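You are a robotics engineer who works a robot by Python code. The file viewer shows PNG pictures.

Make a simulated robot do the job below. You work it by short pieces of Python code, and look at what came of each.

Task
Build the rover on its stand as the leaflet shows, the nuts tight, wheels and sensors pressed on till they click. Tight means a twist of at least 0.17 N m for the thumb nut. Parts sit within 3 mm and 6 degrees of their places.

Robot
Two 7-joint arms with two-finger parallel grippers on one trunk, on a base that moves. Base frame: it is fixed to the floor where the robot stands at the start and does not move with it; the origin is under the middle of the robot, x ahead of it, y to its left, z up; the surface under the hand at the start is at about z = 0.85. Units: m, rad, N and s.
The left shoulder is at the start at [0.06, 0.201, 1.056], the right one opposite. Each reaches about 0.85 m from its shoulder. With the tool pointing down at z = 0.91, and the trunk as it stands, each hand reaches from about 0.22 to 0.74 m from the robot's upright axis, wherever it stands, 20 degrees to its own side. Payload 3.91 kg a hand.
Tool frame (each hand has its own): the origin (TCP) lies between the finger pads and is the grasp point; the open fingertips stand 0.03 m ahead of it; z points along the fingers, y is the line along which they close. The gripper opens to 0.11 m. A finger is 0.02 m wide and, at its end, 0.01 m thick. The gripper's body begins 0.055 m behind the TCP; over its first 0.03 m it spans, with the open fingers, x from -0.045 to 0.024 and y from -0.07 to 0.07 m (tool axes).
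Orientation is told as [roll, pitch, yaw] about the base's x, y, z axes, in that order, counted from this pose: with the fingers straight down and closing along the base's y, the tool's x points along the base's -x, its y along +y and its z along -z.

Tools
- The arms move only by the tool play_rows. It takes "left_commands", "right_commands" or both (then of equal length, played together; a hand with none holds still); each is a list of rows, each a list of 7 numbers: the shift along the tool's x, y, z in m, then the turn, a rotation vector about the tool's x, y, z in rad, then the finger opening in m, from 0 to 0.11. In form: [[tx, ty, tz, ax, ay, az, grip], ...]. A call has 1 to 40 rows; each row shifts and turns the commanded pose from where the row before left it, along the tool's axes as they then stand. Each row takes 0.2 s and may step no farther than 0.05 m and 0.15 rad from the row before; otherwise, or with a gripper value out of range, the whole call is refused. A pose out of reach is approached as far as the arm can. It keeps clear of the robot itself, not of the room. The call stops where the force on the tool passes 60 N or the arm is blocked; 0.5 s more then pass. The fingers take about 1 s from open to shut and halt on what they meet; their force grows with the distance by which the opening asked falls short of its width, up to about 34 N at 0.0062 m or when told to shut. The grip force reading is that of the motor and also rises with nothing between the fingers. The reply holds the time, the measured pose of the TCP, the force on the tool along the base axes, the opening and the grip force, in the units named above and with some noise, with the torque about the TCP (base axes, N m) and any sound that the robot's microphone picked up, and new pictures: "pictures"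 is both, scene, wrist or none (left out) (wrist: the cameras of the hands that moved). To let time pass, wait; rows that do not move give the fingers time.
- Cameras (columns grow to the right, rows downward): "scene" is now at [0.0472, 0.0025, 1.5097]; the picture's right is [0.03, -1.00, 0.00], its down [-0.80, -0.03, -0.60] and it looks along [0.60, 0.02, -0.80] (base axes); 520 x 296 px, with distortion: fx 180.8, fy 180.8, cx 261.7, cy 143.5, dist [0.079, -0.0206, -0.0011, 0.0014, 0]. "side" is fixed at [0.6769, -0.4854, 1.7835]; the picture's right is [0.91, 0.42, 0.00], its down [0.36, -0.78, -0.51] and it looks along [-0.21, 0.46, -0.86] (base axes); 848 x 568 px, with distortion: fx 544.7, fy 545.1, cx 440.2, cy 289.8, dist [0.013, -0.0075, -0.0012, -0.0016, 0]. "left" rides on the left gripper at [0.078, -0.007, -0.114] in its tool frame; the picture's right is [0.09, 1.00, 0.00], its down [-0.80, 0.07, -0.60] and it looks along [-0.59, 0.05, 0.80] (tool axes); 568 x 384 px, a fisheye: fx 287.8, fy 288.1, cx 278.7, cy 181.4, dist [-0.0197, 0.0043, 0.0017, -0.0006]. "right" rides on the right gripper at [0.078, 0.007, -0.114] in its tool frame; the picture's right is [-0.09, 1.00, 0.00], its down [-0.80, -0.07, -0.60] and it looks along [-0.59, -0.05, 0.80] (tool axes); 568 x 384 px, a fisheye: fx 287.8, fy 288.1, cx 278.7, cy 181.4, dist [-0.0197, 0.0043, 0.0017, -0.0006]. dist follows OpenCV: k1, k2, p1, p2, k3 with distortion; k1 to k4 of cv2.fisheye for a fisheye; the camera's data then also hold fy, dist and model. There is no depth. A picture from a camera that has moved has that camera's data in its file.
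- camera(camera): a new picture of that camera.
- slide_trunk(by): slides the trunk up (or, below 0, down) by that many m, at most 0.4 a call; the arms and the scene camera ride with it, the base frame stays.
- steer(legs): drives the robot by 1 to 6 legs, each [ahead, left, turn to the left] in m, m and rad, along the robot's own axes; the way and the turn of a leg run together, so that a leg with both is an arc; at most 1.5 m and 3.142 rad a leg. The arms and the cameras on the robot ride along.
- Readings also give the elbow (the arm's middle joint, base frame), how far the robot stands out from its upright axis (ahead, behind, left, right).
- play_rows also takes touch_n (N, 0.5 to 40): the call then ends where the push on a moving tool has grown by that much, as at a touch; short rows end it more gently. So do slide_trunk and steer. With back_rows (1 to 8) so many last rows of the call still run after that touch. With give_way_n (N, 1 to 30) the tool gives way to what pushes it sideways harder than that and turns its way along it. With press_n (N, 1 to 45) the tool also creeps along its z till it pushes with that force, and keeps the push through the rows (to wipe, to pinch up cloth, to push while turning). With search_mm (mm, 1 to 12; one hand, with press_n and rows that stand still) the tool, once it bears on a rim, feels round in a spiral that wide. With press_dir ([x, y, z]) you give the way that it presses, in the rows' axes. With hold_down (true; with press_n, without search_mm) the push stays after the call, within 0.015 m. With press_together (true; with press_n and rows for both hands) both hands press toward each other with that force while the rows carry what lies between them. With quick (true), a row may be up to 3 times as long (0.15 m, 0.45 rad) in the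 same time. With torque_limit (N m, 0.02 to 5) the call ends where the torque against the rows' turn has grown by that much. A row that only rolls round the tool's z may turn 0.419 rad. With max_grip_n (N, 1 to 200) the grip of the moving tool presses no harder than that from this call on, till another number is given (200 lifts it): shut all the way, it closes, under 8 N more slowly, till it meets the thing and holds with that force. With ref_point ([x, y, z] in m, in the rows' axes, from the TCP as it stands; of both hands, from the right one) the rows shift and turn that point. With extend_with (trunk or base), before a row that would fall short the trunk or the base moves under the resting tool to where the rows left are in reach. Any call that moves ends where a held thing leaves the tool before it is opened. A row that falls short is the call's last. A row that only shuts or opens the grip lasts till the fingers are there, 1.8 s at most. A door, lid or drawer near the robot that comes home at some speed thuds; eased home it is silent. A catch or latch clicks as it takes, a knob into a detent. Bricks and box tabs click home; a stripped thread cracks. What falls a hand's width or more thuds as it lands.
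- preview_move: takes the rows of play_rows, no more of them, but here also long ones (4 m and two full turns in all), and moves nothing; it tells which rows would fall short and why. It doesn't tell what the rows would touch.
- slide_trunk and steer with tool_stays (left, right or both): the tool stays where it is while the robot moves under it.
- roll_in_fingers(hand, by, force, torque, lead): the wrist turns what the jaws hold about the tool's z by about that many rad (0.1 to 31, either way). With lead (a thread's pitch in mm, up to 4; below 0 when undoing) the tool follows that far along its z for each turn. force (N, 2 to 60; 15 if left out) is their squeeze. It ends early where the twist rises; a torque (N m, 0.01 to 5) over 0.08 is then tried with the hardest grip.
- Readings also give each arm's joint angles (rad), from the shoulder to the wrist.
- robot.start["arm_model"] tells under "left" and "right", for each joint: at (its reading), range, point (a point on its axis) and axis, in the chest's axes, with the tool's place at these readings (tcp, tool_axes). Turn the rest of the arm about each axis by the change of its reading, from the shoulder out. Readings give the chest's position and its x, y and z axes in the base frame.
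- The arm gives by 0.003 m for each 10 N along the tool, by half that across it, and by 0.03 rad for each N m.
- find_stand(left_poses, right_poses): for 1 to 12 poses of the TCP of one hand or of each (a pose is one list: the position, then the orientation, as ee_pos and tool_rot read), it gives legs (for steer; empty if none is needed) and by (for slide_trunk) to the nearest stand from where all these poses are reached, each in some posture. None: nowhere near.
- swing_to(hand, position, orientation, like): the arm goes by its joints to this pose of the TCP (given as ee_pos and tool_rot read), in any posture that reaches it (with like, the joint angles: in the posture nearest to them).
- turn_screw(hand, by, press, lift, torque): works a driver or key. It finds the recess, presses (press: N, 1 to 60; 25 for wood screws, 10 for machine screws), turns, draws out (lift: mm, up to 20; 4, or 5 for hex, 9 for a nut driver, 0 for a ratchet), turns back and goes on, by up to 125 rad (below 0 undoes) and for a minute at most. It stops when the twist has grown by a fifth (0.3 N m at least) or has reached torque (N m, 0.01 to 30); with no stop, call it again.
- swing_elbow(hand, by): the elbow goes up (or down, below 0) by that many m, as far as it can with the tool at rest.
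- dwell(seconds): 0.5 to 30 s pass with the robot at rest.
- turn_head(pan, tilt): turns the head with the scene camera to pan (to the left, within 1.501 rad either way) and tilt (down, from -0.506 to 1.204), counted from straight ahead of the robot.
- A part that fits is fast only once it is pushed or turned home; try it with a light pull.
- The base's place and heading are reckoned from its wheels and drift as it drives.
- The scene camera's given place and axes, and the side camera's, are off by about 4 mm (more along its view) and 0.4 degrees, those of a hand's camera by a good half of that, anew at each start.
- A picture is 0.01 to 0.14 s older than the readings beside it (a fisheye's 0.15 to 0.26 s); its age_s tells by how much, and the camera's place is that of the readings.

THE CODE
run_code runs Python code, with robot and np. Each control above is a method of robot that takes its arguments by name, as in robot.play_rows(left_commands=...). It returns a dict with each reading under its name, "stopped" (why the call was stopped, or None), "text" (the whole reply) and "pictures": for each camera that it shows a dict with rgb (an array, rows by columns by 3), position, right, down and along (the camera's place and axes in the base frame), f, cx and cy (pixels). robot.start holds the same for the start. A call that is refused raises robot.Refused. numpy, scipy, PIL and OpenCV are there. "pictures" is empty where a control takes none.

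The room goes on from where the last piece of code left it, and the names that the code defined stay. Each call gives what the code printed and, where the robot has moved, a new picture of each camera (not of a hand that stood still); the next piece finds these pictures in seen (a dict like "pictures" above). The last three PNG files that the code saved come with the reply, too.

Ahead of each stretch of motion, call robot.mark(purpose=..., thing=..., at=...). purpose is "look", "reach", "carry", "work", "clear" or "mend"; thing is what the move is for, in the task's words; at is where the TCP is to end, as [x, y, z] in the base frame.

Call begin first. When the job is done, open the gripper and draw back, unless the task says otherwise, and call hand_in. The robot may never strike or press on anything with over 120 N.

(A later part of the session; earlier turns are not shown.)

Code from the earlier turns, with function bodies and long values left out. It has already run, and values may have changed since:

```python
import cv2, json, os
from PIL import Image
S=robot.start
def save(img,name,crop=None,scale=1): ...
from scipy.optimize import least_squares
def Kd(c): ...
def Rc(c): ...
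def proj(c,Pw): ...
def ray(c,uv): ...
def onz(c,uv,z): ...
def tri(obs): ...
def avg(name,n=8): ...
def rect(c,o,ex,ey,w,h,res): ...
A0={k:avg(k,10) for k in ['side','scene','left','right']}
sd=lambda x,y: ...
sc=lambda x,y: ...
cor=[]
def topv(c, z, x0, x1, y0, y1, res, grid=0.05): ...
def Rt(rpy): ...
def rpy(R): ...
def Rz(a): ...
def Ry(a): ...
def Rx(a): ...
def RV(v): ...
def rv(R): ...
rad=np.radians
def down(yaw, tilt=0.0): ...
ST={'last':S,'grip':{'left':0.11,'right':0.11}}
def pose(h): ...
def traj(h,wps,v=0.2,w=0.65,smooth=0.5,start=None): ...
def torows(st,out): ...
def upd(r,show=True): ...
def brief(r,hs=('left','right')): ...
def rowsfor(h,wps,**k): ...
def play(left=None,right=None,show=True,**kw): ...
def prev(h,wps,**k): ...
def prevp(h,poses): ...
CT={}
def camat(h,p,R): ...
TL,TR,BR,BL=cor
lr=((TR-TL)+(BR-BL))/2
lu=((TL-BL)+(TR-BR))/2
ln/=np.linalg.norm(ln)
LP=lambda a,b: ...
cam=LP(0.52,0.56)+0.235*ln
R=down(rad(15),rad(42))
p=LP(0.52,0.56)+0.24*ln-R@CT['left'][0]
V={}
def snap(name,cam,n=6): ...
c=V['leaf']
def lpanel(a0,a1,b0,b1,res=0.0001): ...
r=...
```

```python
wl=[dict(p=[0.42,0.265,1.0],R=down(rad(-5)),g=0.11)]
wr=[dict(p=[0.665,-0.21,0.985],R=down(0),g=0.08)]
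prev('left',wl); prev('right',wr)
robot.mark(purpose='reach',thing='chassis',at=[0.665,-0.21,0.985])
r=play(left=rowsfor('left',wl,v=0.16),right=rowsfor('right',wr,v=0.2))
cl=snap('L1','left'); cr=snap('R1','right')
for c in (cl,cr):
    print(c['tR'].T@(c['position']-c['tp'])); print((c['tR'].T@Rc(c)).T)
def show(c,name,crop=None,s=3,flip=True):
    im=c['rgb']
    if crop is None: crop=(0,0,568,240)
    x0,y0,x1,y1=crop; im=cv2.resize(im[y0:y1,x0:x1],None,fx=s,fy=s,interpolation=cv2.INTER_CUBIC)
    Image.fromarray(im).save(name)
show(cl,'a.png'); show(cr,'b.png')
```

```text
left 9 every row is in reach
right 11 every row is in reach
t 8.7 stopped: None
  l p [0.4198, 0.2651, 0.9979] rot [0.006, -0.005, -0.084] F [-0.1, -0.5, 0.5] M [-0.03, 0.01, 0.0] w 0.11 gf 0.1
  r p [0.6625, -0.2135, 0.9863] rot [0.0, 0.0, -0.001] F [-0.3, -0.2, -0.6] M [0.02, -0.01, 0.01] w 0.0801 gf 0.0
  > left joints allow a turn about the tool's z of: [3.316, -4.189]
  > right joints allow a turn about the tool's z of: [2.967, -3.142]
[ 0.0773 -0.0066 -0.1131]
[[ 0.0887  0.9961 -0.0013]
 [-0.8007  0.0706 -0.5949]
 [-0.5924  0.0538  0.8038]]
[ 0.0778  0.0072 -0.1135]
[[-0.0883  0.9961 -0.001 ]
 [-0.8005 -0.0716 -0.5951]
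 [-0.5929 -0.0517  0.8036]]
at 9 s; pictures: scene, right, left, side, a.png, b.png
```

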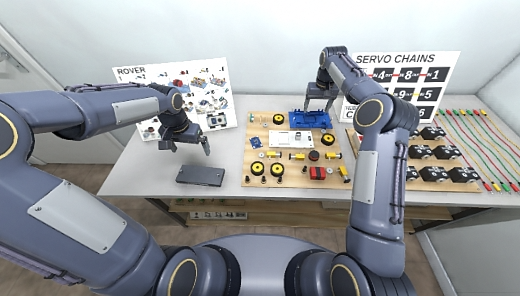

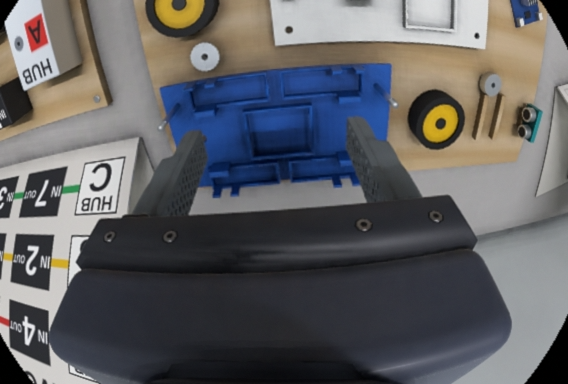

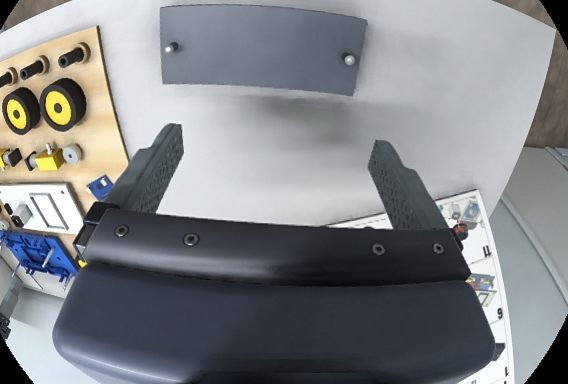

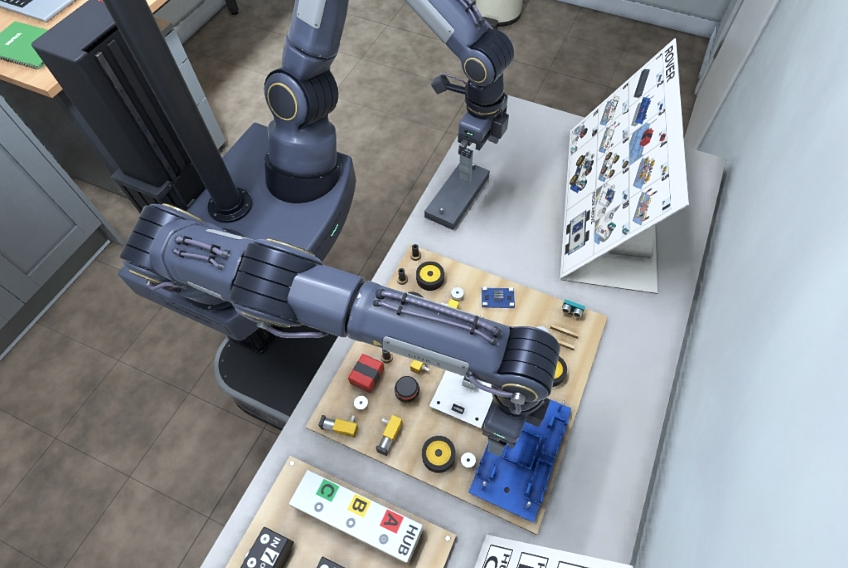

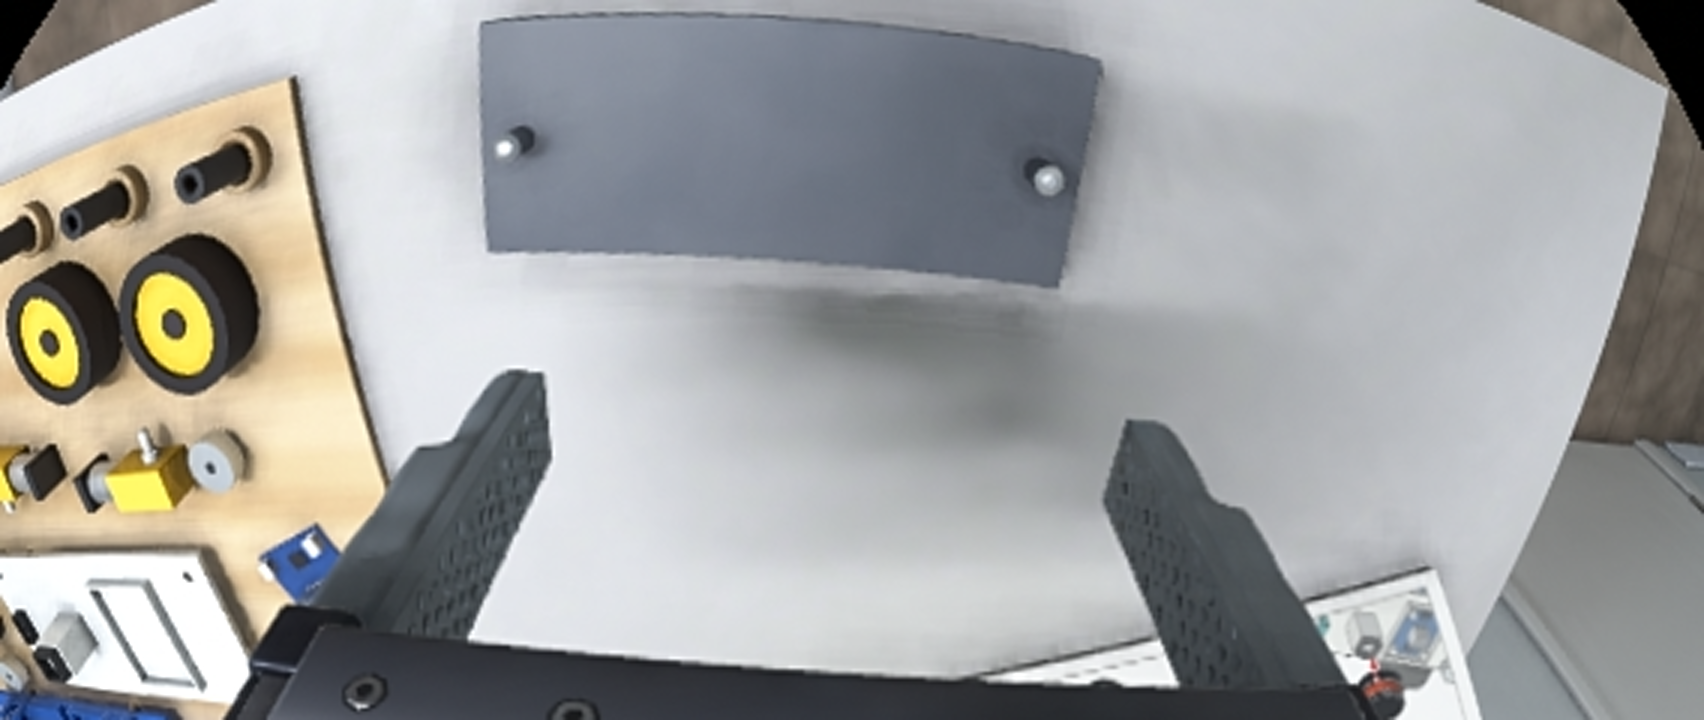

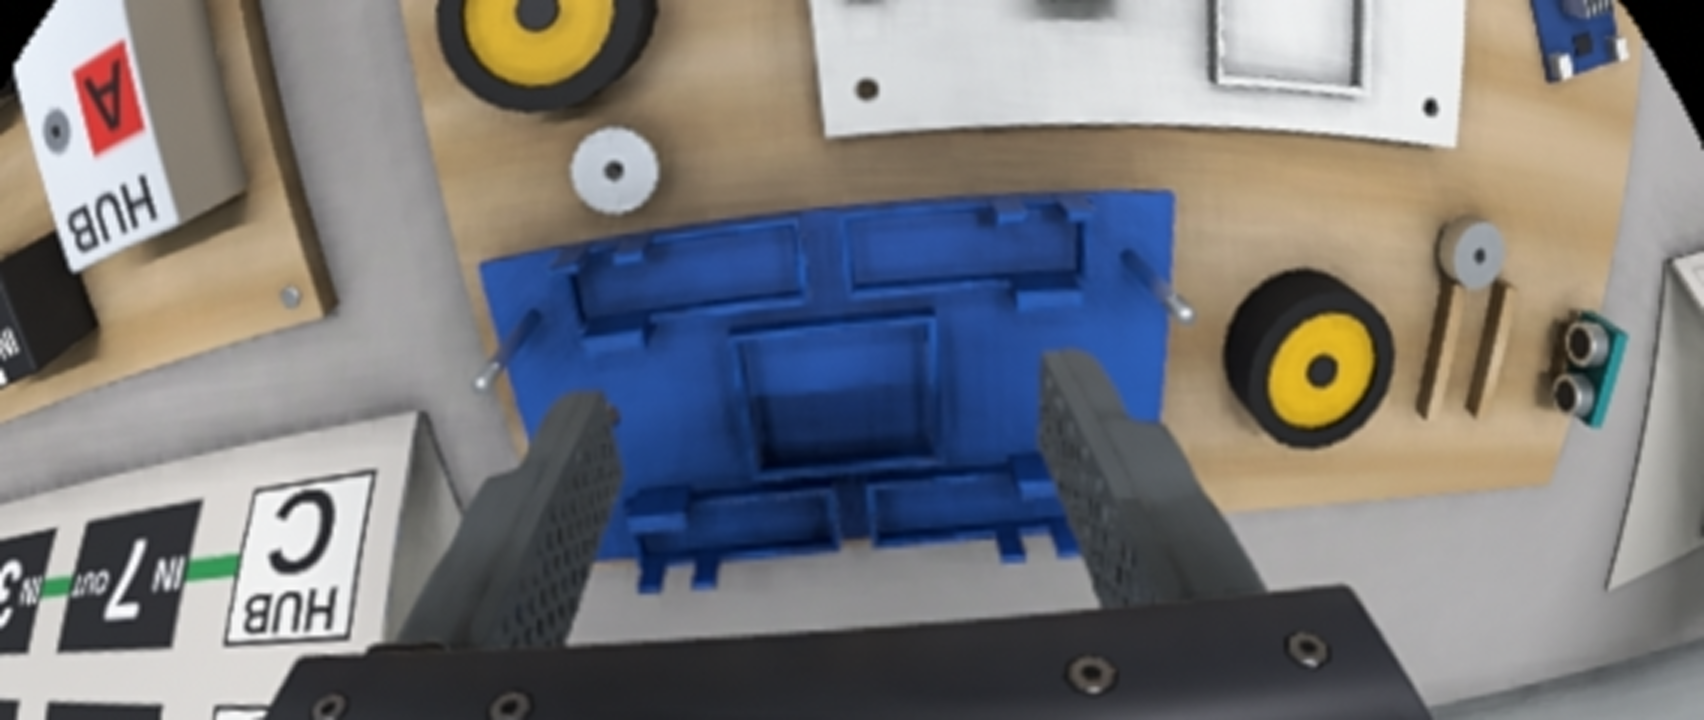

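```python
from scipy.ndimage import map_coordinates, gaussian_filter
for k,n in (('side','S0'),('scene','H0'),('left','L0'),('right','R0')):
    V[n]=A0[k]; V[n]['cam']=k
    if k in('left','right'): V[n]['tp']=np.array(S[k+'_ee_pos']); V[n]['tR']=Rt(S[k+'_tool_rot']); V[n]['w']=0.11
ov=lambda u,v:np.array([0.82-0.0005*v,0.42-0.0005*u,0.855])
F={'w1':[(752,821),(797,796),(771,801)],'w2':[(915,827),(962,803),(936,806)],'w3':[(1388,488),(1449,459),(1422,460)],
'n1':[(788,685),(819,666),(806,670)],'n2':[(813,326),None,(832,306)],'n3':[(1368,388),(1409,368),(1394,369)],'n4':[(1344,811),(1385,798),(1369,799)],
'd1':[(877,422),None,(895,404)],'d2':[(1227,417),(1267,396),(1250,397)],'d3':[(1229,563),(1268,545),(1253,547)],'d4':[(879,569),(911,548),None],
'c2':[(1404,237),(1447,213),None],'p1':[(135,895),(176,858),(135,865)],'p2':[(433,916),(487,884),(443,888)],
's1':[(139,812),(165,787),(152,795)],'s2':[(484,833),(518,816),(503,822)],'s3':[(474,980),(507,963),(491,965)],'s4':[(126,952),(154,933),(140,937)],
'b1':[(645,115),(657,116),None],'b3':[(1502,943),(1508,944),(1512,944)],'b4':[(657,956),(662,954),(673,957)],
'sp1':[(657,937),(729,898),(678,906)],'sp2':[(790,933),(863,897),(813,903)],'sp3':[(919,931),(999,895),(949,901)],'sp4':[(1127,829),(1215,790),(1165,794)],
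'dc1':[(852,396),None,(870,380)],'dc2':[(1253,392),(1293,372),(1277,372)],'dc3':[(1255,587),(1293,570),(1278,572)],'dc4':[(855,593),(885,575),None],
'tower':[(1091,497),(1199,434),(1133,434)],'lidar':[(1224,691),(1308,654),(1262,659)]}
OBS={}
for k,l in F.items():
    OBS[k]={n:proj(V[n],ov(*uv)) for n,uv in zip(('S0','L0','R0'),l) if uv is not None}
f3=lambda x,y:np.array([(x+.5)/3-.5,(y+.5)/3-.5])
for k,uv in dict(w1=(173,321),w2=(49,344),n1=(210,467),p1=(1049,179),p2=(507,148),s1=(1058,288),s2=(488,251),s3=(480,23),s4=(1103,62),b4=(291,77),sp1=(189,184),sp2=(71,221),d4=(188,577),dc4=(199,549)).items(): OBS[k]['L1']=f3(*uv)
OBS['w4']={'S0':proj(V['S0'],ov(939,243))}
OBS['cc3']={'S0':proj(V['S0'],ov(1463,349)),'L0':proj(V['L0'],ov(1505,327)),'R0':proj(V['R0'],ov(1490,330))}
OBS['cc4']={'S0':proj(V['S0'],ov(1056,353)),'R0':proj(V['R0'],ov(1078,333))}
for k,uv in dict(w3=(536,8),w4=(1321,370),n3=(614,169),n2=(1479,256),d2=(867,89),d1=(1430,107),dc2=(825,138),dc1=(1455,147),b1=(1553,484),cc3=(480,264),cc4=(1175,190)).items(): OBS[k]['R1']=f3(*uv)
X0={}
for k,o in OBS.items():
    X,e=tri([(V[n],uv) for n,uv in o.items()]); X0[k]=X; print(k,X,dict(zip(o,[x.tolist() for x in e])))
```

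```text
w1 [0.4169 0.0289 0.8752] {'S0': [-0.0, 1.7], 'L0': [0.2, -0.5], 'R0': [2.2, 1.0], 'L1': [-1.0, -1.0]}
w2 [ 0.4143 -0.0503  0.8757] {'S0': [0.2, 1.5], 'L0': [-0.1, 0.0], 'R0': [2.3, 0.9], 'L1': [-1.1, -1.7]}
w3 [ 0.5766 -0.281   0.8784] {'S0': [-1.5, 0.4], 'L0': [-0.4, -0.2], 'R0': [1.7, 0.2], 'R1': [0.0, 2.3]}
n1 [0.4819 0.0155 0.8683] {'S0': [0.1, 1.6], 'L0': [-0.0, -0.2], 'R0': [2.3, 1.0], 'L1': [-1.0, -1.4]}
n2 [0.6562 0.0015 0.87  ] {'S0': [-1.3, 1.5], 'R0': [1.7, 0.3], 'R1': [0.1, 1.2]}
n3 [ 0.6251 -0.2698  0.8705] {'S0': [-1.5, 0.7], 'L0': [-0.4, -0.2], 'R0': [1.7, 0.1], 'R1': [0.1, 2.0]}
n4 [ 0.418  -0.258   0.8709] {'S0': [-1.1, 0.8], 'L0': [-0.4, 0.2], 'R0': [1.9, 0.2]}
d1 [ 0.6087 -0.0295  0.8705] {'S0': [-1.4, 1.1], 'R0': [1.5, 0.4], 'R1': [0.1, 1.3]}
d2 [ 0.6112 -0.2006  0.871 ] {'S0': [-1.2, 0.8], 'L0': [-0.4, -0.2], 'R0': [1.6, 0.2], 'R1': [0.0, 1.8]}
d3 [ 0.5401 -0.2019  0.8702] {'S0': [-1.0, 1.2], 'L0': [-0.4, -0.0], 'R0': [2.0, 0.5]}
d4 [ 0.5386 -0.0272  0.8704] {'S0': [0.4, 0.1], 'L0': [0.5, 0.0], 'L1': [-0.9, -0.4]}
c2 [ 0.7004 -0.286   0.8713] {'S0': [-0.5, 0.1], 'L0': [0.2, 0.2]}
p1 [0.3857 0.3215 0.8856] {'S0': [0.7, 1.5], 'L0': [-0.2, -0.6], 'R0': [1.7, 1.5], 'L1': [-0.6, -4.0]}
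p2 [0.3746 0.1772 0.8853] {'S0': [0.2, 1.7], 'L0': [0.2, 0.1], 'R0': [1.9, 1.3], 'L1': [-1.1, -3.4]}
s1 [0.4216 0.331  0.8722] {'S0': [0.5, 1.6], 'L0': [-0.3, -0.7], 'R0': [2.0, 1.7], 'L1': [-0.4, -3.7]}
s2 [0.4089 0.1618 0.8707] {'S0': [-0.6, 1.8], 'L0': [0.1, -0.1], 'R0': [2.3, 1.8], 'L1': [-0.2, -2.3]}
s3 [0.3385 0.1671 0.8706] {'S0': [0.2, 2.0], 'L0': [0.0, 0.3], 'R0': [2.2, 1.1], 'L1': [-0.7, -3.4]}
s4 [0.3526 0.3383 0.8699] {'S0': [0.4, 1.9], 'L0': [0.3, 0.1], 'R0': [1.8, 1.4], 'L1': [-0.6, -4.2]}
b1 [0.7599 0.0937 0.8583] {'S0': [-1.4, 0.3], 'L0': [0.7, 0.4], 'R1': [-0.3, 1.2]}
b3 [ 0.3484 -0.3327  0.8573] {'S0': [-0.9, 0.5], 'L0': [-0.4, 0.3], 'R0': [1.4, -0.1]}
b4 [0.3431 0.0888 0.8528] {'S0': [-0.1, 1.7], 'L0': [0.2, -0.0], 'R0': [2.1, 1.3], 'L1': [-1.0, -2.3]}
sp1 [0.3664 0.0657 0.8894] {'S0': [0.3, 2.1], 'L0': [0.5, -0.7], 'R0': [2.6, 1.6], 'L1': [-1.8, -2.3]}
sp2 [0.3673 0.0029 0.8889] {'S0': [0.1, 1.7], 'L0': [0.1, -0.5], 'R0': [2.3, 1.2], 'L1': [-1.1, -1.5]}
sp3 [ 0.3676 -0.06    0.891 ] {'S0': [-0.5, 1.5], 'L0': [-0.6, -0.6], 'R0': [2.7, 0.8]}
sp4 [ 0.4163 -0.1594  0.8916] {'S0': [-0.6, 1.2], 'L0': [-0.6, -0.3], 'R0': [2.4, 0.5]}
dc1 [ 0.6209 -0.0168  0.8694] {'S0': [-1.6, 1.1], 'R0': [1.7, 0.3], 'R1': [-0.3, 1.8]}
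dc2 [ 0.6234 -0.2133  0.8707] {'S0': [-1.3, 0.7], 'L0': [-0.3, -0.0], 'R0': [1.8, 0.1], 'R1': [-0.9, 1.5]}
dc3 [ 0.5282 -0.2143  0.8698] {'S0': [-1.0, 1.0], 'L0': [-0.3, -0.0], 'R0': [1.8, 0.5]}
dc4 [ 0.5261 -0.0148  0.8678] {'S0': [0.1, 0.4], 'L0': [1.0, -0.3], 'L1': [-1.0, 0.4]}
tower [ 0.5761 -0.1453  0.8993] {'S0': [-0.8, 1.2], 'L0': [-0.3, -0.1], 'R0': [1.9, 0.5]}
lidar [ 0.4805 -0.2047  0.8877] {'S0': [-1.2, 0.9], 'L0': [-0.2, -0.3], 'R0': [1.9, 1.1]}
w4 [ 0.6984 -0.0569  0.8689] {'S0': [-0.0, 0.5], 'R1': [0.8, -0.1]}
cc3 [ 0.6448 -0.3162  0.87  ] {'S0': [-1.2, 0.8], 'L0': [-0.2, -0.3], 'R0': [1.7, 0.4], 'R1': [-0.7, 1.1]}
cc4 [ 0.6417 -0.1176  0.872 ] {'S0': [-1.9, 0.8], 'R0': [1.8, 0.3], 'R1': [-0.7, 2.3]}
at 9 s; pictures: none, as the robot has not moved
```

```python
def fimg(c):
    if '_f' not in c: c['_f']=[gaussian_filter(c['rgb'][...,i].astype(float),0.5) for i in range(3)]
    return c['_f']
def edgem(c,P3,T3,sr=3.,pol=None,minc=4,near=0.0):
    uv=proj(c,P3); t=proj(c,P3+T3*1e-4)-uv; t/=np.linalg.norm(t,axis=1)[:,None]+1e-12; n=np.c_[t[:,1],-t[:,0]]
    s=np.arange(-sr-1,sr+1.01,0.25); pts=uv[:,None]+s[None,:,None]*n[:,None]
    I=0
    for o in (-0.7,0,0.7):
        q=pts+o*t[:,None]; I=I+np.stack([map_coordinates(f,[q[...,1],q[...,0]],order=1,mode='nearest') for f in fimg(c)],-1)/3
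    G=I[:,4:]-I[:,:-4]; s2=s[2:-2]
    M=np.linalg.norm(G,axis=-1) if pol is None else np.maximum(G@np.asarray(pol,float),0)
    M=gaussian_filter(M,(0,1))
    j=np.argmax(M*np.exp(-near*s2**2)[None],1); j2=np.clip(j,1,len(s2)-2); i=np.arange(len(j))
    a,b,cc=M[i,j2-1],M[i,j2],M[i,j2+1]; den=a-2*b+cc
    off=s2[j2]+0.25*np.clip(np.where(den<-1e-9,0.5*(a-cc)/np.minimum(den,-1e-9),0),-1,1)
    ok=(j==j2)&(b>minc)&(uv[:,0]>2)&(uv[:,1]>2)&(uv[:,0]<c['rgb'].shape[1]-3)&(uv[:,1]<c['rgb'].shape[0]-3)
    return uv+off[:,None]*n,n,ok,b
def circ(X,r,n=36,ax=(0,0,1),a0=0,a1=2*np.pi,ref=None):
    ax=np.array(ax,float); e1=np.array(ref,float) if ref is not None else (np.array([1.,0,0]) if abs(ax[0])<0.9 else np.array([0,0,1.]))
    e1=e1-ax*(e1@ax); e1/=np.linalg.norm(e1); e2=np.cross(ax,e1)
    a=a0+(a1-a0)*(np.arange(n)+.5)/n
    return np.asarray(X)+r*(np.cos(a)[:,None]*e1+np.sin(a)[:,None]*e2), -np.sin(a)[:,None]*e1+np.cos(a)[:,None]*e2
def seg(a,b,n=10,m=0.1):
    a=np.array(a,float);b=np.array(b,float); s=np.linspace(m,1-m,n)[:,None]
    return a+s*(b-a),np.tile((b-a)/np.linalg.norm(b-a),(n,1))
def cat(l): return np.vstack([x[0] for x in l]),np.vstack([x[1] for x in l])
def efit(items,x0,srs=(3,2,1.5),prior=None,scale=None,near=0.,minc=4):
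    # items: list of (cam, fn(x)->(P,T)[, pol])
    x=np.array(x0,float); x0=x.copy()
    for sr in srs:
        M=[edgem(it[0],*it[1](x),sr=sr,pol=it[2] if len(it)>2 else None,near=near,minc=minc) for it in items]
        def res(x):
            o=[(((proj(it[0],it[1](x)[0])-m[0])*m[1]).sum(1))[m[2]] for it,m in zip(items,M)]
            if prior is not None: o.append(0.5*(x-x0)/np.array(prior))
            return np.concatenate(o)
        s=least_squares(res,x,loss='soft_l1' if sr>2 else 'cauchy',f_scale=0.4,x_scale=1e-3); x=s.x
    return x,np.median(np.abs(s.fun)),sum(m[2].sum() for m in M)
def draw(c,curves,crop=None,s=4,name=None,flip=False):
    if crop is None:
        uv=proj(c,np.vstack([k[0] if isinstance(k,tuple) else k for k in curves])); H,W=c['rgb'].shape[:2]
        crop=(max(0,int(uv[:,0].min())-20),max(0,int(uv[:,1].min())-20),min(W,int(uv[:,0].max())+20),min(H,int(uv[:,1].max())+20))
    x0,y0,x1,y1=crop
    if s is None: s=max(1,min(10,int(1500/(x1-x0)),int(1100/(y1-y0))))
    im=cv2.resize(c['rgb'][y0:y1,x0:x1],None,fx=s,fy=s,interpolation=cv2.INTER_CUBIC).copy()
    cols=[(255,0,0),(0,255,0),(255,0,255),(0,255,255),(255,128,0)]
    for i,k in enumerate(curves):
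        uv=(proj(c,k[0] if isinstance(k,tuple) else np.atleast_2d(k))-[x0,y0]+.5)*s-.5
        for u,v in uv: cv2.circle(im,(int(round(u*4)),int(round(v*4))),5,cols[i%5],-1,cv2.LINE_AA,2)
    if name: Image.fromarray(im).save(name)
    return im
def gam(c,g=0.6):
    c=dict(c); c['rgb']=(255*(c['rgb']/255.)**g).astype(np.uint8); c.pop('_f',None); return c
def fingerpts(c,w=None):
    w=c['w'] if w is None else w
    P=np.array([[x,s*(w/2+y),z] for s in(-1,1) for x,y,z in[(0.01,0,0.03),(-0.01,0,0.03),(0.01,0.01,0.03),(0,0,0),(0.01,0,0),(-0.01,0,0)]])
    return c['tp']+P@c['tR'].T
ims=[draw(gam(V[n]),[fingerpts(V[n])],crop,8) for n,crop in (('L1',(130,110,200,190)),('L1',(355,125,425,205)),('leaf',(240,115,310,195)))]
save(np.hstack(ims),'a.png')
ims=[draw(gam(V[n]),[fingerpts(V[n])],crop,8) for n,crop in (('R1',(150,115,220,195)),('R1',(335,105,405,185)),('R0',(120,120,190,200)))]
save(np.hstack(ims),'b.png')
```

```text
at 9 s; pictures: a.png, b.png
```

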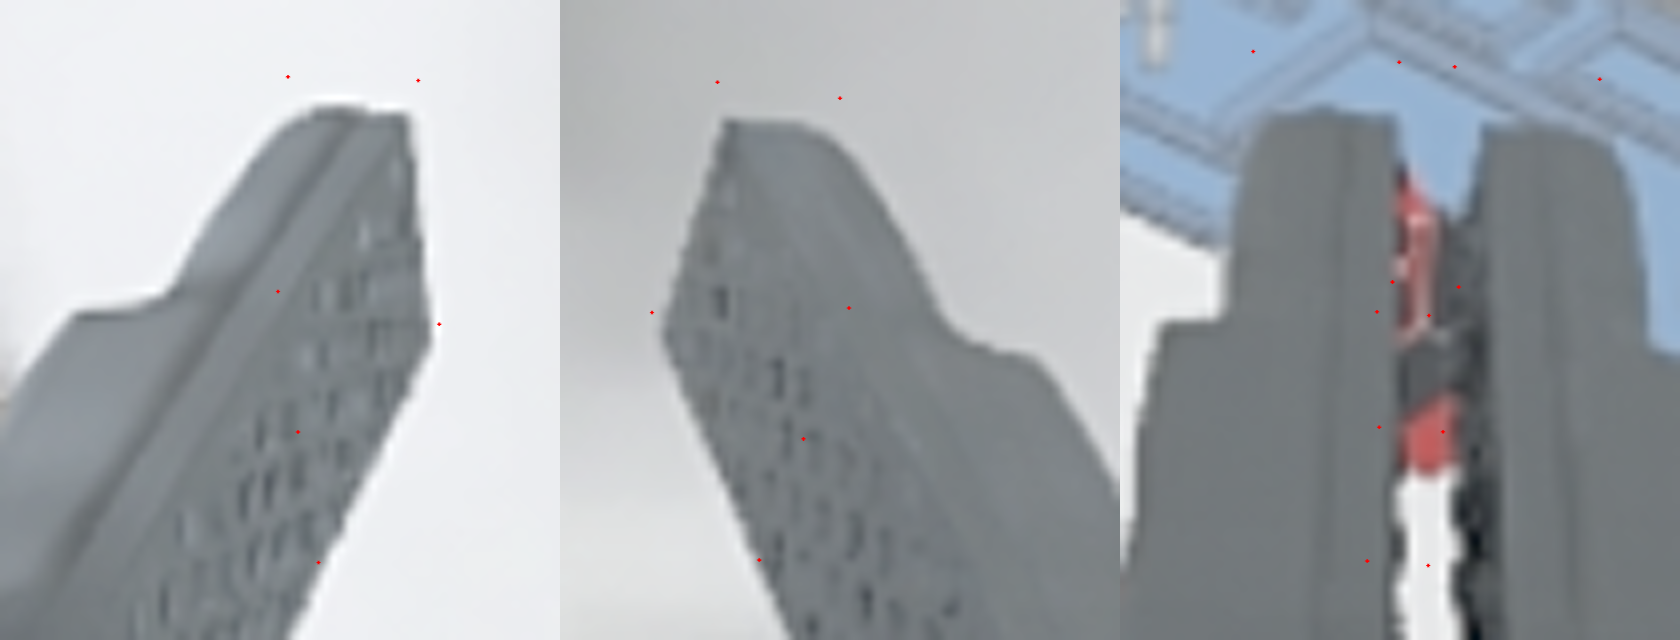

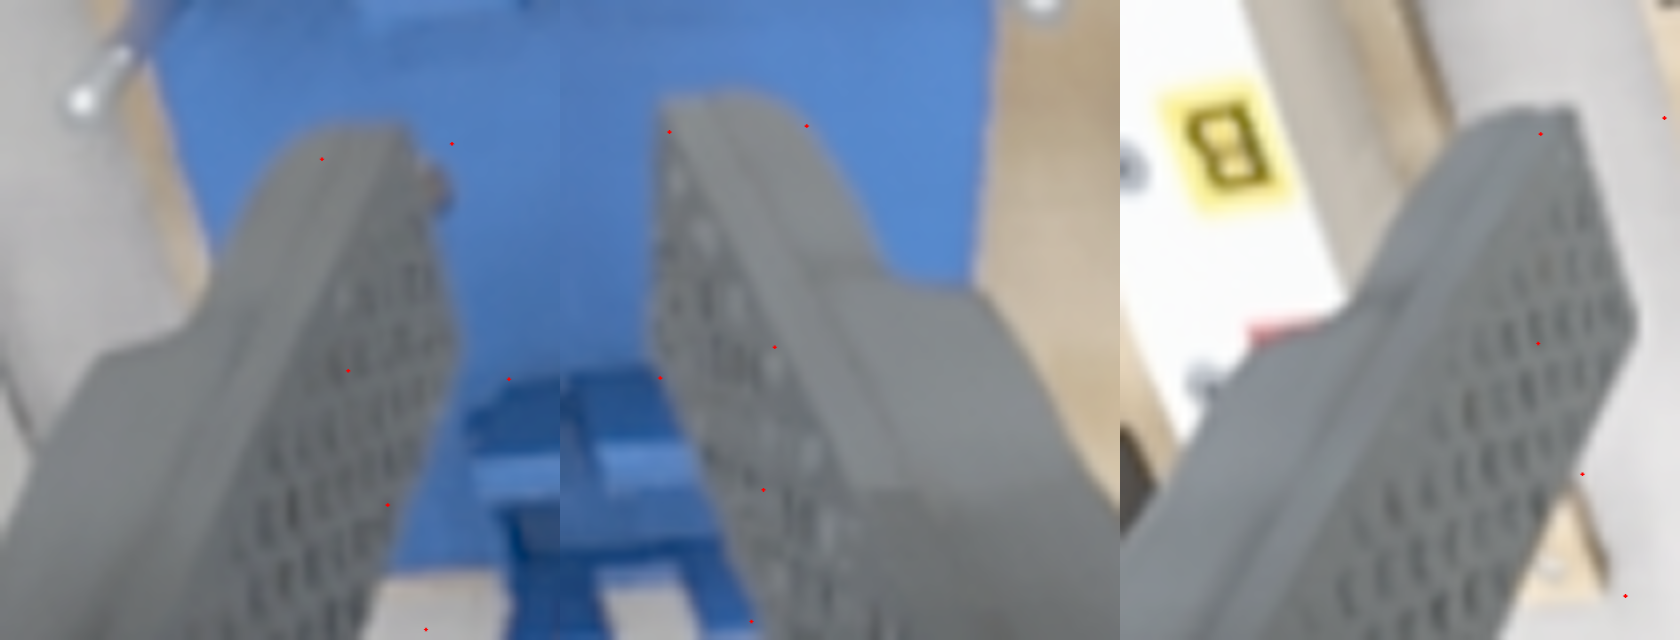

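```python
def refcirc(c,X,r,sr=(2.5,1.5)):
    x,e,n=efit([(c,lambda x:circ([x[0],x[1],X[2]],x[2],32))],[X[0],X[1],r],srs=sr,prior=[0.01,0.01,0.002])
    return np.array([x[0],x[1],X[2]]),x[2],e,n
def refcorner(c,X,d1,d2,L=0.03,sr=(2.5,1.5)):
    f=lambda x:cat([seg([x[0],x[1],X[2]],np.array([x[0],x[1],X[2]])+L*d,12) for d in(d1,d2)])
    x,e,n=efit([(c,f)],X[:2],srs=sr); return np.array([x[0],x[1],X[2]]),0,e,n
un=lambda v:np.array(v,float)/np.linalg.norm(v)
def hd(a,b): d=X0[b]-X0[a]; d[2]=0; return un(d)
ex=np.array([1.,0,0]);ey=np.array([0,1.,0]);ez=np.array([0,0,1.])
OB={}
for k,o in OBS.items():
    for n,uv in o.items():
        c=V[n]; X=onz(c,uv,X0[k][2])
        if k[0]=='w': q=refcirc(c,X,0.0205)
        elif k[0]=='n': q=refcirc(c,X,0.003,(1.5,1.))
        elif k in('d1','d2','d3','d4'): q=refcirc(c,X,0.003,(1.5,1.))
        elif k in('s1','s2','s3','s4'):
            i=int(k[1]); q=refcorner(c,X,hd(k,'s%d'%(i%4+1)),hd(k,'s%d'%((i-2)%4+1)),sr=(1.5,1.))
        elif k[:2]=='dc':
            i=int(k[2]); q=refcorner(c,X,hd(k,'dc%d'%(i%4+1)),hd(k,'dc%d'%((i-2)%4+1)),L=0.025,sr=(1.5,1.))
        else: q=(X,0,0,0)
        u2=proj(c,q[0]); sig=0.2 if k[0] in 'wn' or k in('d1','d2','d3','d4') else 0.5
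        OB.setdefault(k,{})[n]=(u2,sig)
        if q[3]: print(k,n,(u2-uv).round(2),'r %.4f e %.2f n %d'%q[1:],end=' | ')
    print()
def z8(crop,x,y,k): return np.array([crop[0]+(x-560*k+.5)/8-.5,crop[1]+(y+.5)/8-.5])
# finger tip corners: (cam,width,side,front/back,uv)
FT=[('left',0.11,-1,1,z8((130,110),409,115,0)),('left',0.11,-1,-1,z8((130,110),433,338,0)),('left',0.11,1,1,z8((355,125),726,120,1)),('left',0.11,1,-1,z8((355,125),660,335,1)),
('left',0.0038,-1,1,z8((240,115),1397,117,2)),('left',0.0038,1,1,z8((240,115),1481,126,2)),
('right',0.0801,-1,1,z8((150,115),404,122,0)),('right',0.0801,-1,-1,z8((150,115),463,345,0)),('right',0.0801,1,1,z8((335,105),660,98,1)),('right',0.0801,1,-1,z8((335,105),648,325,1)),
('right',0.1099,-1,1,z8((120,120),1575,103,2)),('right',0.1099,-1,-1,z8((120,120),1639,322,2))]
save(np.hstack([draw(gam(V['R0']),[fingerpts(V['R0'])],(355,105,425,185),8),draw(gam(V['L0']),[fingerpts(V['L0'])],(130,110,200,190),8)]),'a.png')
```

```text
w1 S0 [-0.22  0.13] r 0.0201 e 0.11 n 32 | w1 L0 [ 0.13 -0.3 ] r 0.0203 e 0.11 n 32 | w1 R0 [-0.12 -0.13] r 0.0201 e 0.17 n 32 | w1 L1 [0.02 1.33] r 0.0196 e 0.22 n 32 | 
w2 S0 [0.05 0.06] r 0.0201 e 0.06 n 32 | w2 L0 [-0.18 -0.04] r 0.0201 e 0.08 n 32 | w2 R0 [-0.29 -0.29] r 0.0203 e 0.11 n 32 | w2 L1 [-0.24 -0.31] r 0.0194 e 0.22 n 32 | 
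w3 S0 [-0.28 -0.11] r 0.0202 e 0.07 n 32 | w3 L0 [-1.43  0.95] r 0.0240 e 0.26 n 30 | w3 R0 [-0.07  0.09] r 0.0203 e 0.10 n 32 | w3 R1 [0.24 0.8 ] r 0.0200 e 0.05 n 17 | 
n1 S0 [-0.13  0.07] r 0.0025 e 0.04 n 32 | n1 L0 [-0.26  0.04] r 0.0024 e 0.05 n 32 | n1 R0 [ 0.02 -0.03] r 0.0023 e 0.06 n 32 | n1 L1 [0.12 0.39] r 0.0024 e 0.05 n 32 | 
n2 S0 [0.05 0.16] r 0.0025 e 0.02 n 32 | n2 R0 [ 0.08 -0.14] r 0.0027 e 0.12 n 32 | n2 R1 [ 0.2  -0.18] r 0.0024 e 0.07 n 32 | 
n3 S0 [-0.12 -0.09] r 0.0023 e 0.04 n 32 | n3 L0 [-0.12 -0.27] r 0.0024 e 0.09 n 22 | n3 R0 [-0.14  0.14] r 0.0026 e 0.04 n 32 | n3 R1 [-0.1   0.49] r 0.0026 e 0.04 n 32 | 
n4 S0 [-0.1  -0.13] r 0.0022 e 0.11 n 32 | n4 L0 [0.04 0.05] r 0.0026 e 0.10 n 30 | n4 R0 [-0.02 -0.22] r 0.0023 e 0.03 n 32 | 
d1 S0 [-0.09 -0.12] r 0.0025 e 0.05 n 32 | d1 R0 [-0.05 -0.12] r 0.0025 e 0.09 n 32 | d1 R1 [0.15 0.1 ] r 0.0027 e 0.04 n 32 | 
d2 S0 [-0.06  0.15] r 0.0025 e 0.06 n 32 | d2 L0 [0.15 0.13] r 0.0028 e 0.06 n 27 | d2 R0 [-0.05 -0.27] r 0.0026 e 0.07 n 32 | d2 R1 [-0.02  0.07] r 0.0028 e 0.08 n 32 | 
d3 S0 [-0.1   0.04] r 0.0025 e 0.03 n 32 | d3 L0 [ 0.05 -0.  ] r 0.0027 e 0.06 n 32 | d3 R0 [-0.04  0.09] r 0.0024 e 0.02 n 32 | 
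d4 S0 [-0.1  -0.03] r 0.0025 e 0.06 n 32 | d4 L0 [-0.07 -0.36] r 0.0025 e 0.09 n 32 | d4 L1 [-0.27 -0.06] r 0.0026 e 0.03 n 32 | 



s1 S0 [ 0.14 -0.03] r 0.0000 e 0.06 n 22 | s1 L0 [-0.17  0.01] r 0.0000 e 0.10 n 24 | s1 R0 [0.08 0.29] r 0.0000 e 0.05 n 24 | s1 L1 [0.04 0.12] r 0.0000 e 0.12 n 24 | 
s2 S0 [-1.37 -0.22] r 0.0000 e 0.03 n 24 | s2 L0 [-0.31  0.16] r 0.0000 e 0.15 n 24 | s2 R0 [0.63 0.36] r 0.0000 e 0.10 n 24 | s2 L1 [-0.27  0.57] r 0.0000 e 0.13 n 24 | 
s3 S0 [-0.4  -0.06] r 0.0000 e 0.04 n 24 | s3 L0 [ 0.07 -0.32] r 0.0000 e 0.15 n 24 | s3 R0 [ 0.45 -0.34] r 0.0000 e 0.06 n 24 | s3 L1 [-0.54 -1.24] r 0.0000 e 0.10 n 24 | 
s4 S0 [-0.38 -0.15] r 0.0000 e 0.06 n 24 | s4 L0 [ 0.73 -0.22] r 0.0000 e 0.17 n 24 | s4 R0 [ 0.34 -0.16] r 0.0000 e 0.05 n 24 | s4 L1 [ 0.35 -1.39] r 0.0000 e 0.20 n 24 | 







dc1 S0 [-0.55 -0.12] r 0.0000 e 0.07 n 24 | dc1 R0 [0.06 0.27] r 0.0000 e 0.17 n 23 | dc1 R1 [-0.32  0.19] r 0.0000 e 0.11 n 24 | 
dc2 S0 [ 0.27 -0.37] r 0.0000 e 0.04 n 24 | dc2 L0 [0.32 0.13] r 0.0000 e 0.09 n 24 | dc2 R0 [0.46 0.  ] r 0.0000 e 0.15 n 24 | dc2 R1 [ 0.14 -0.33] r 0.0000 e 0.08 n 24 | 
dc3 S0 [-0.08 -0.27] r 0.0000 e 0.06 n 24 | dc3 L0 [0.03 0.09] r 0.0000 e 0.13 n 24 | dc3 R0 [-0.05  0.09] r 0.0000 e 0.15 n 24 | 
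dc4 S0 [-0.05 -0.39] r 0.0000 e 0.07 n 24 | dc4 L0 [-0.08  0.07] r 0.0000 e 0.12 n 24 | dc4 L1 [-1.04  1.71] r 0.0000 e 0.06 n 24 | 


w4 S0 [ 0.02 -0.23] r 0.0203 e 0.11 n 32 | w4 R1 [0.4  0.51] r 0.0205 e 0.19 n 32 |
at 9 s; pictures: a.png
```

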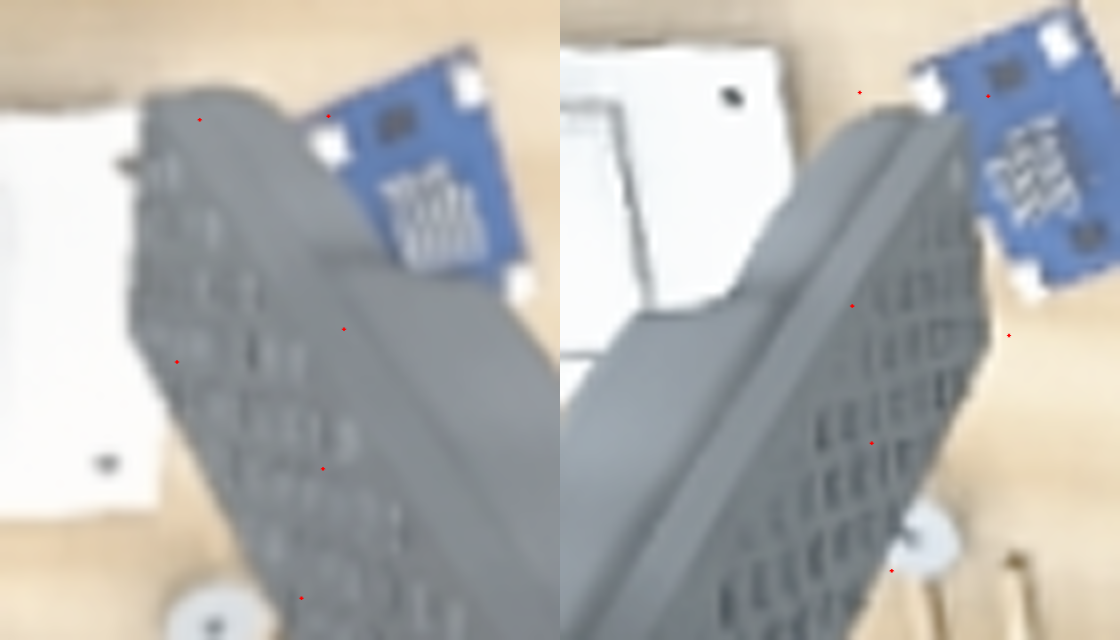

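```python
FT+= [('right',0.1099,1,1,z8((355,105),142,96,0)),('right',0.1099,1,-1,z8((355,105),127,328,0))]
OB['w3'].pop('L0',None); OB['dc4'].pop('L1',None); OB['s2'].pop('S0',None)
a5=rad(5); ap=rad(36.5)
NOM={}
for h,s in(('left',1),('right',-1)):
    M=np.array([[s*0.0883,0.9961,0.],[-0.8007,s*0.0710,-0.5949],[-0.5926,s*0.0526,0.8038]]).T
    U,_,Vt=np.linalg.svd(M); NOM[h]=(np.array([0.078,-s*0.007,-0.114]),U@Vt)
def mk(c,pos,M):
    d=dict(c); d['position']=pos; d['right'],d['down'],d['along']=M.T; fimg(c); d['_f']=c['_f']; return d
def toolB(c):
    R=Rc(c)@NOM[c['cam']][1].T; return c['position']-R@NOM[c['cam']][0],R
def BA(views,OB,wB=0.5,sp=0.0015,sr=0.001,verbose=True):
    pts=[k for k in OB if sum(n in views for n in OB[k])>=2]
    hv=[n for n in views if V[n]['cam'] in('left','right')]
    for k in pts:
        if k not in X0: X0[k]=tri([(V[n],o[0]) for n,o in OB[k].items() if n in views])[0]
    base={}
    for n in hv:
        pb,Rb=toolB(V[n]); base[n]=(wB*pb+(1-wB)*V[n]['tp'],Rb)
    def unpack(x):
        m={'left':x[0:6],'right':x[6:12],'side':x[12:18]}; ft=x[18:20]; i=20; C={};D={}
        for n in views:
            c=V[n];h=c['cam']
            if h=='side': C[n]=mk(c,c['position']+m[h][:3],RV(m[h][3:])@Rc(c))
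            else:
                d=x[i:i+6];i+=6;D[n]=d; p,R=base[n]; p=p+d[:3];R=RV(d[3:])@R
                C[n]=mk(c,p+R@(NOM[h][0]+m[h][:3]),R@RV(m[h][3:])@NOM[h][1])
        return m,ft,C,D,x[i:].reshape(-1,3)
    idx={n:[i for i,k in enumerate(pts) if n in OB[k]] for n in views}
    U={n:np.array([OB[pts[i]][n][0] for i in idx[n]]) for n in views}; Sg={n:np.array([OB[pts[i]][n][1] for i in idx[n]]) for n in views}
    def res(x):
        m,ft,C,D,X=unpack(x); o=[]
        for n in views:
            if idx[n]: o.append(((proj(C[n],X[idx[n]])-U[n])/Sg[n][:,None]).ravel())
        for h in('left','right'):
            c=mk(A0[h],NOM[h][0]+m[h][:3],RV(m[h][3:])@NOM[h][1]); f=[t for t in FT if t[0]==h]
            o.append(((proj(c,np.array([[t[3]*ft[0],t[2]*(t[1]/2+ft[1]),0.03] for t in f]))-np.array([t[4] for t in f]))/0.4).ravel())
            o+= [m[h][:3]/0.002,m[h][3:]/0.004]
        o+=[m['side'][:3]/0.004,m['side'][3:]/0.006,[(ft[0]-0.009)/0.002,ft[1]/0.001]]
        for n in hv: o+=[D[n][:3]/sp,D[n][3:]/sr]
        return np.concatenate(o)
    x0=np.r_[np.zeros(18),0.009,0,np.zeros(6*len(hv)),np.concatenate([X0[k] for k in pts])]
    s=least_squares(res,x0,loss='soft_l1',f_scale=2.,x_scale=1e-3)
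    m,ft,C,D,X=unpack(s.x)
    if verbose:
        print('cost',s.cost,len(s.fun),'ft',ft)
        for h in m: print(h,m[h])
        for n in views:
            e=proj(C[n],X[idx[n]])-U[n] if idx[n] else np.zeros((1,2))
            print(n,'rms %.2f'%np.sqrt((e**2).mean()),*( ['true-A',(base[n][0]+D[n][:3]-V[n]['tp']).round(4),'B-A',(toolB(V[n])[0]-V[n]['tp']).round(4),'rot',D[n][3:].round(4)] if n in hv else []))
    return m,C,dict(zip(pts,X)),s.cost
for wB in (0,1):
    m,C,XB,cost=BA(['S0','L0','R0','L1','R1'],OB,wB)
m,C,XB,cost=BA(['S0','L0','R0','L1','R1'],OB,0.5)
for k in XB: print(k,XB[k],end='; ')
```

```text
cost 31.1496738099761 300 ft [0.0094 0.001 ]
left [ 0.0019  0.0001  0.0011 -0.0002 -0.0027 -0.0026]
right [-0.0035  0.002   0.0004 -0.002   0.0018  0.0011]
side [-0.0007  0.003  -0.0024 -0.0029 -0.0007 -0.0023]
S0 rms 0.19
L0 rms 0.22 true-A [-0.0002  0.0007  0.0004] B-A [-0.0014  0.0006  0.0012] rot [ 0.     -0.0004 -0.0003]
R0 rms 0.15 true-A [-0.0001 -0.0004  0.0006] B-A [ 0.0004 -0.0031 -0.0003] rot [0.0002 0.0002 0.0002]
L1 rms 0.12 true-A [-0.0001 -0.0005 -0.0001] B-A [ 0.0007  0.0005 -0.0009] rot [0.0001 0.0002 0.0003]
R1 rms 0.19 true-A [ 0.0005 -0.0002 -0.0005] B-A [ 0.0002  0.0003 -0.0005] rot [-0.0002  0.0001 -0.0002]
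cost 32.41485691024814 300 ft [0.0094 0.001 ]
left [ 0.0019  0.0001  0.0012 -0.0005 -0.003  -0.0029]
right [-0.0034  0.0019  0.0004 -0.0028  0.0014  0.0006]
side [-0.0003  0.001  -0.0012 -0.0024 -0.0013 -0.0019]
S0 rms 0.19
L0 rms 0.22 true-A [-0.0006  0.0009  0.0008] B-A [-0.0014  0.0006  0.0012] rot [ 0.0001 -0.0005 -0.0002]
R0 rms 0.14 true-A [-0.0002 -0.0015  0.0004] B-A [ 0.0004 -0.0031 -0.0003] rot [0.0003 0.0002 0.0003]
L1 rms 0.12 true-A [-0.0004  0.     -0.0005] B-A [ 0.0007  0.0005 -0.0009] rot [0.0001 0.0002 0.0003]
R1 rms 0.19 true-A [ 0.0011 -0.0011 -0.001 ] B-A [ 0.0002  0.0003 -0.0005] rot [-0.0003  0.     -0.0002]
cost 31.215807800390102 300 ft [0.0094 0.001 ]
left [ 0.0019  0.0001  0.0012 -0.0004 -0.0029 -0.0028]
right [-0.0034  0.002   0.0004 -0.0024  0.0016  0.0009]
side [-0.0005  0.002  -0.0018 -0.0026 -0.001  -0.0021]
S0 rms 0.19
L0 rms 0.22 true-A [-0.0004  0.0008  0.0006] B-A [-0.0014  0.0006  0.0012] rot [ 0.0001 -0.0005 -0.0003]
R0 rms 0.14 true-A [-0.0001 -0.001   0.0005] B-A [ 0.0004 -0.0031 -0.0003] rot [0.0003 0.0002 0.0002]
L1 rms 0.12 true-A [-0.0003 -0.0002 -0.0003] B-A [ 0.0007  0.0005 -0.0009] rot [0.0001 0.0002 0.0003]
R1 rms 0.19 true-A [ 0.0008 -0.0007 -0.0008] B-A [ 0.0002  0.0003 -0.0005] rot [-0.0003  0.     -0.0002]
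w1 [0.4178 0.0301 0.8756]; w2 [ 0.4149 -0.0489  0.8758]; w3 [ 0.579  -0.2795  0.8765]; n1 [0.4827 0.0165 0.8686]; n2 [0.659  0.0041 0.868 ]; n3 [ 0.6274 -0.2684  0.8692]; n4 [ 0.4196 -0.256   0.869 ]; d1 [ 0.6115 -0.0268  0.8683]; d2 [ 0.6137 -0.199   0.8689]; d3 [ 0.5418 -0.2     0.8688]; d4 [ 0.5392 -0.0279  0.8686]; c2 [ 0.702  -0.2861  0.8696]; p1 [0.3864 0.3218 0.8858]; p2 [0.3753 0.1778 0.8861]; s1 [0.4226 0.3316 0.872 ]; s2 [0.409  0.1621 0.8726]; s3 [0.3385 0.1677 0.8725]; s4 [0.3524 0.3383 0.8715]; b1 [0.7623 0.0941 0.8573]; b3 [ 0.35   -0.3311  0.8548]; b4 [0.344  0.09   0.8536]; sp1 [0.3673 0.067  0.8893]; sp2 [0.3681 0.0046 0.8891]; sp3 [ 0.3693 -0.0581  0.8902]; sp4 [ 0.418  -0.1574  0.8903]; dc1 [ 0.6234 -0.0149  0.8682]; dc2 [ 0.6259 -0.2109  0.8691]; dc3 [ 0.5298 -0.2122  0.8688]; dc4 [ 0.5272 -0.0153  0.8682]; tower [ 0.5777 -0.1434  0.8983]; lidar [ 0.4822 -0.2027  0.886 ]; w4 [ 0.6991 -0.0607  0.8759]; cc3 [ 0.6474 -0.3145  0.8681]; cc4 [ 0.6441 -0.1152  0.8697];
at 9 s; pictures: none, as the robot has not moved
```

```python
MT=m
def cal(c,wB=0.5,dp=None):
    h=c['cam']
    if h=='side': return mk(c,c['position']+MT[h][:3],RV(MT[h][3:])@Rc(c))
    pb,R=toolB(c); p=wB*pb+(1-wB)*c['tp']
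    if dp is not None: p=p+dp
    d=mk(c,p+R@(NOM[h][0]+MT[h][:3]),R@RV(MT[h][3:])@NOM[h][1]); d['P']=p; d['R']=R; return d
def loc(c,o,yaw,z,hx,hy,res=0.0002,grid=0.01,g=1.0):
    # local top view; picture up = local +x, left = local +y ; labels in mm
    R=Rz(yaw); O=np.array([o[0],o[1],z])
    im=rect(gam(c,g) if g!=1 else c,O+R@[hx,hy,0],R@[0,-1,0],R@[-1,0,0],2*hy,2*hx,res).copy()
    if grid:
        for i in range(-int(hx/grid),int(hx/grid)+1):
            v=int(round((hx-i*grid)/res)); cv2.putText(im,'%d'%round(i*grid*1000),(2,v+4),0,0.4,(255,0,0),1)
            for j in range(-int(hy/grid),int(hy/grid)+1):
                u=int(round((hy-j*grid)/res)); cv2.drawMarker(im,(u,v),(255,0,255) if i and j else (255,0,0),cv2.MARKER_CROSS,5,1)
                if i==0: cv2.putText(im,'%d'%round(j*grid*1000),(u-10,12),0,0.4,(255,0,0),1)
    return im
ch=np.array([0.7008,-0.2140]); 
save(loc(C['R1'],ch,rad(0.95),0.869,0.08,0.12,0.00015,g=0.6),'a.png')
save(loc(C['S0'],ch,rad(0.95),0.869,0.08,0.12,0.00015,g=0.8),'b.png')
```

```text
at 9 s; pictures: a.png, b.png
```

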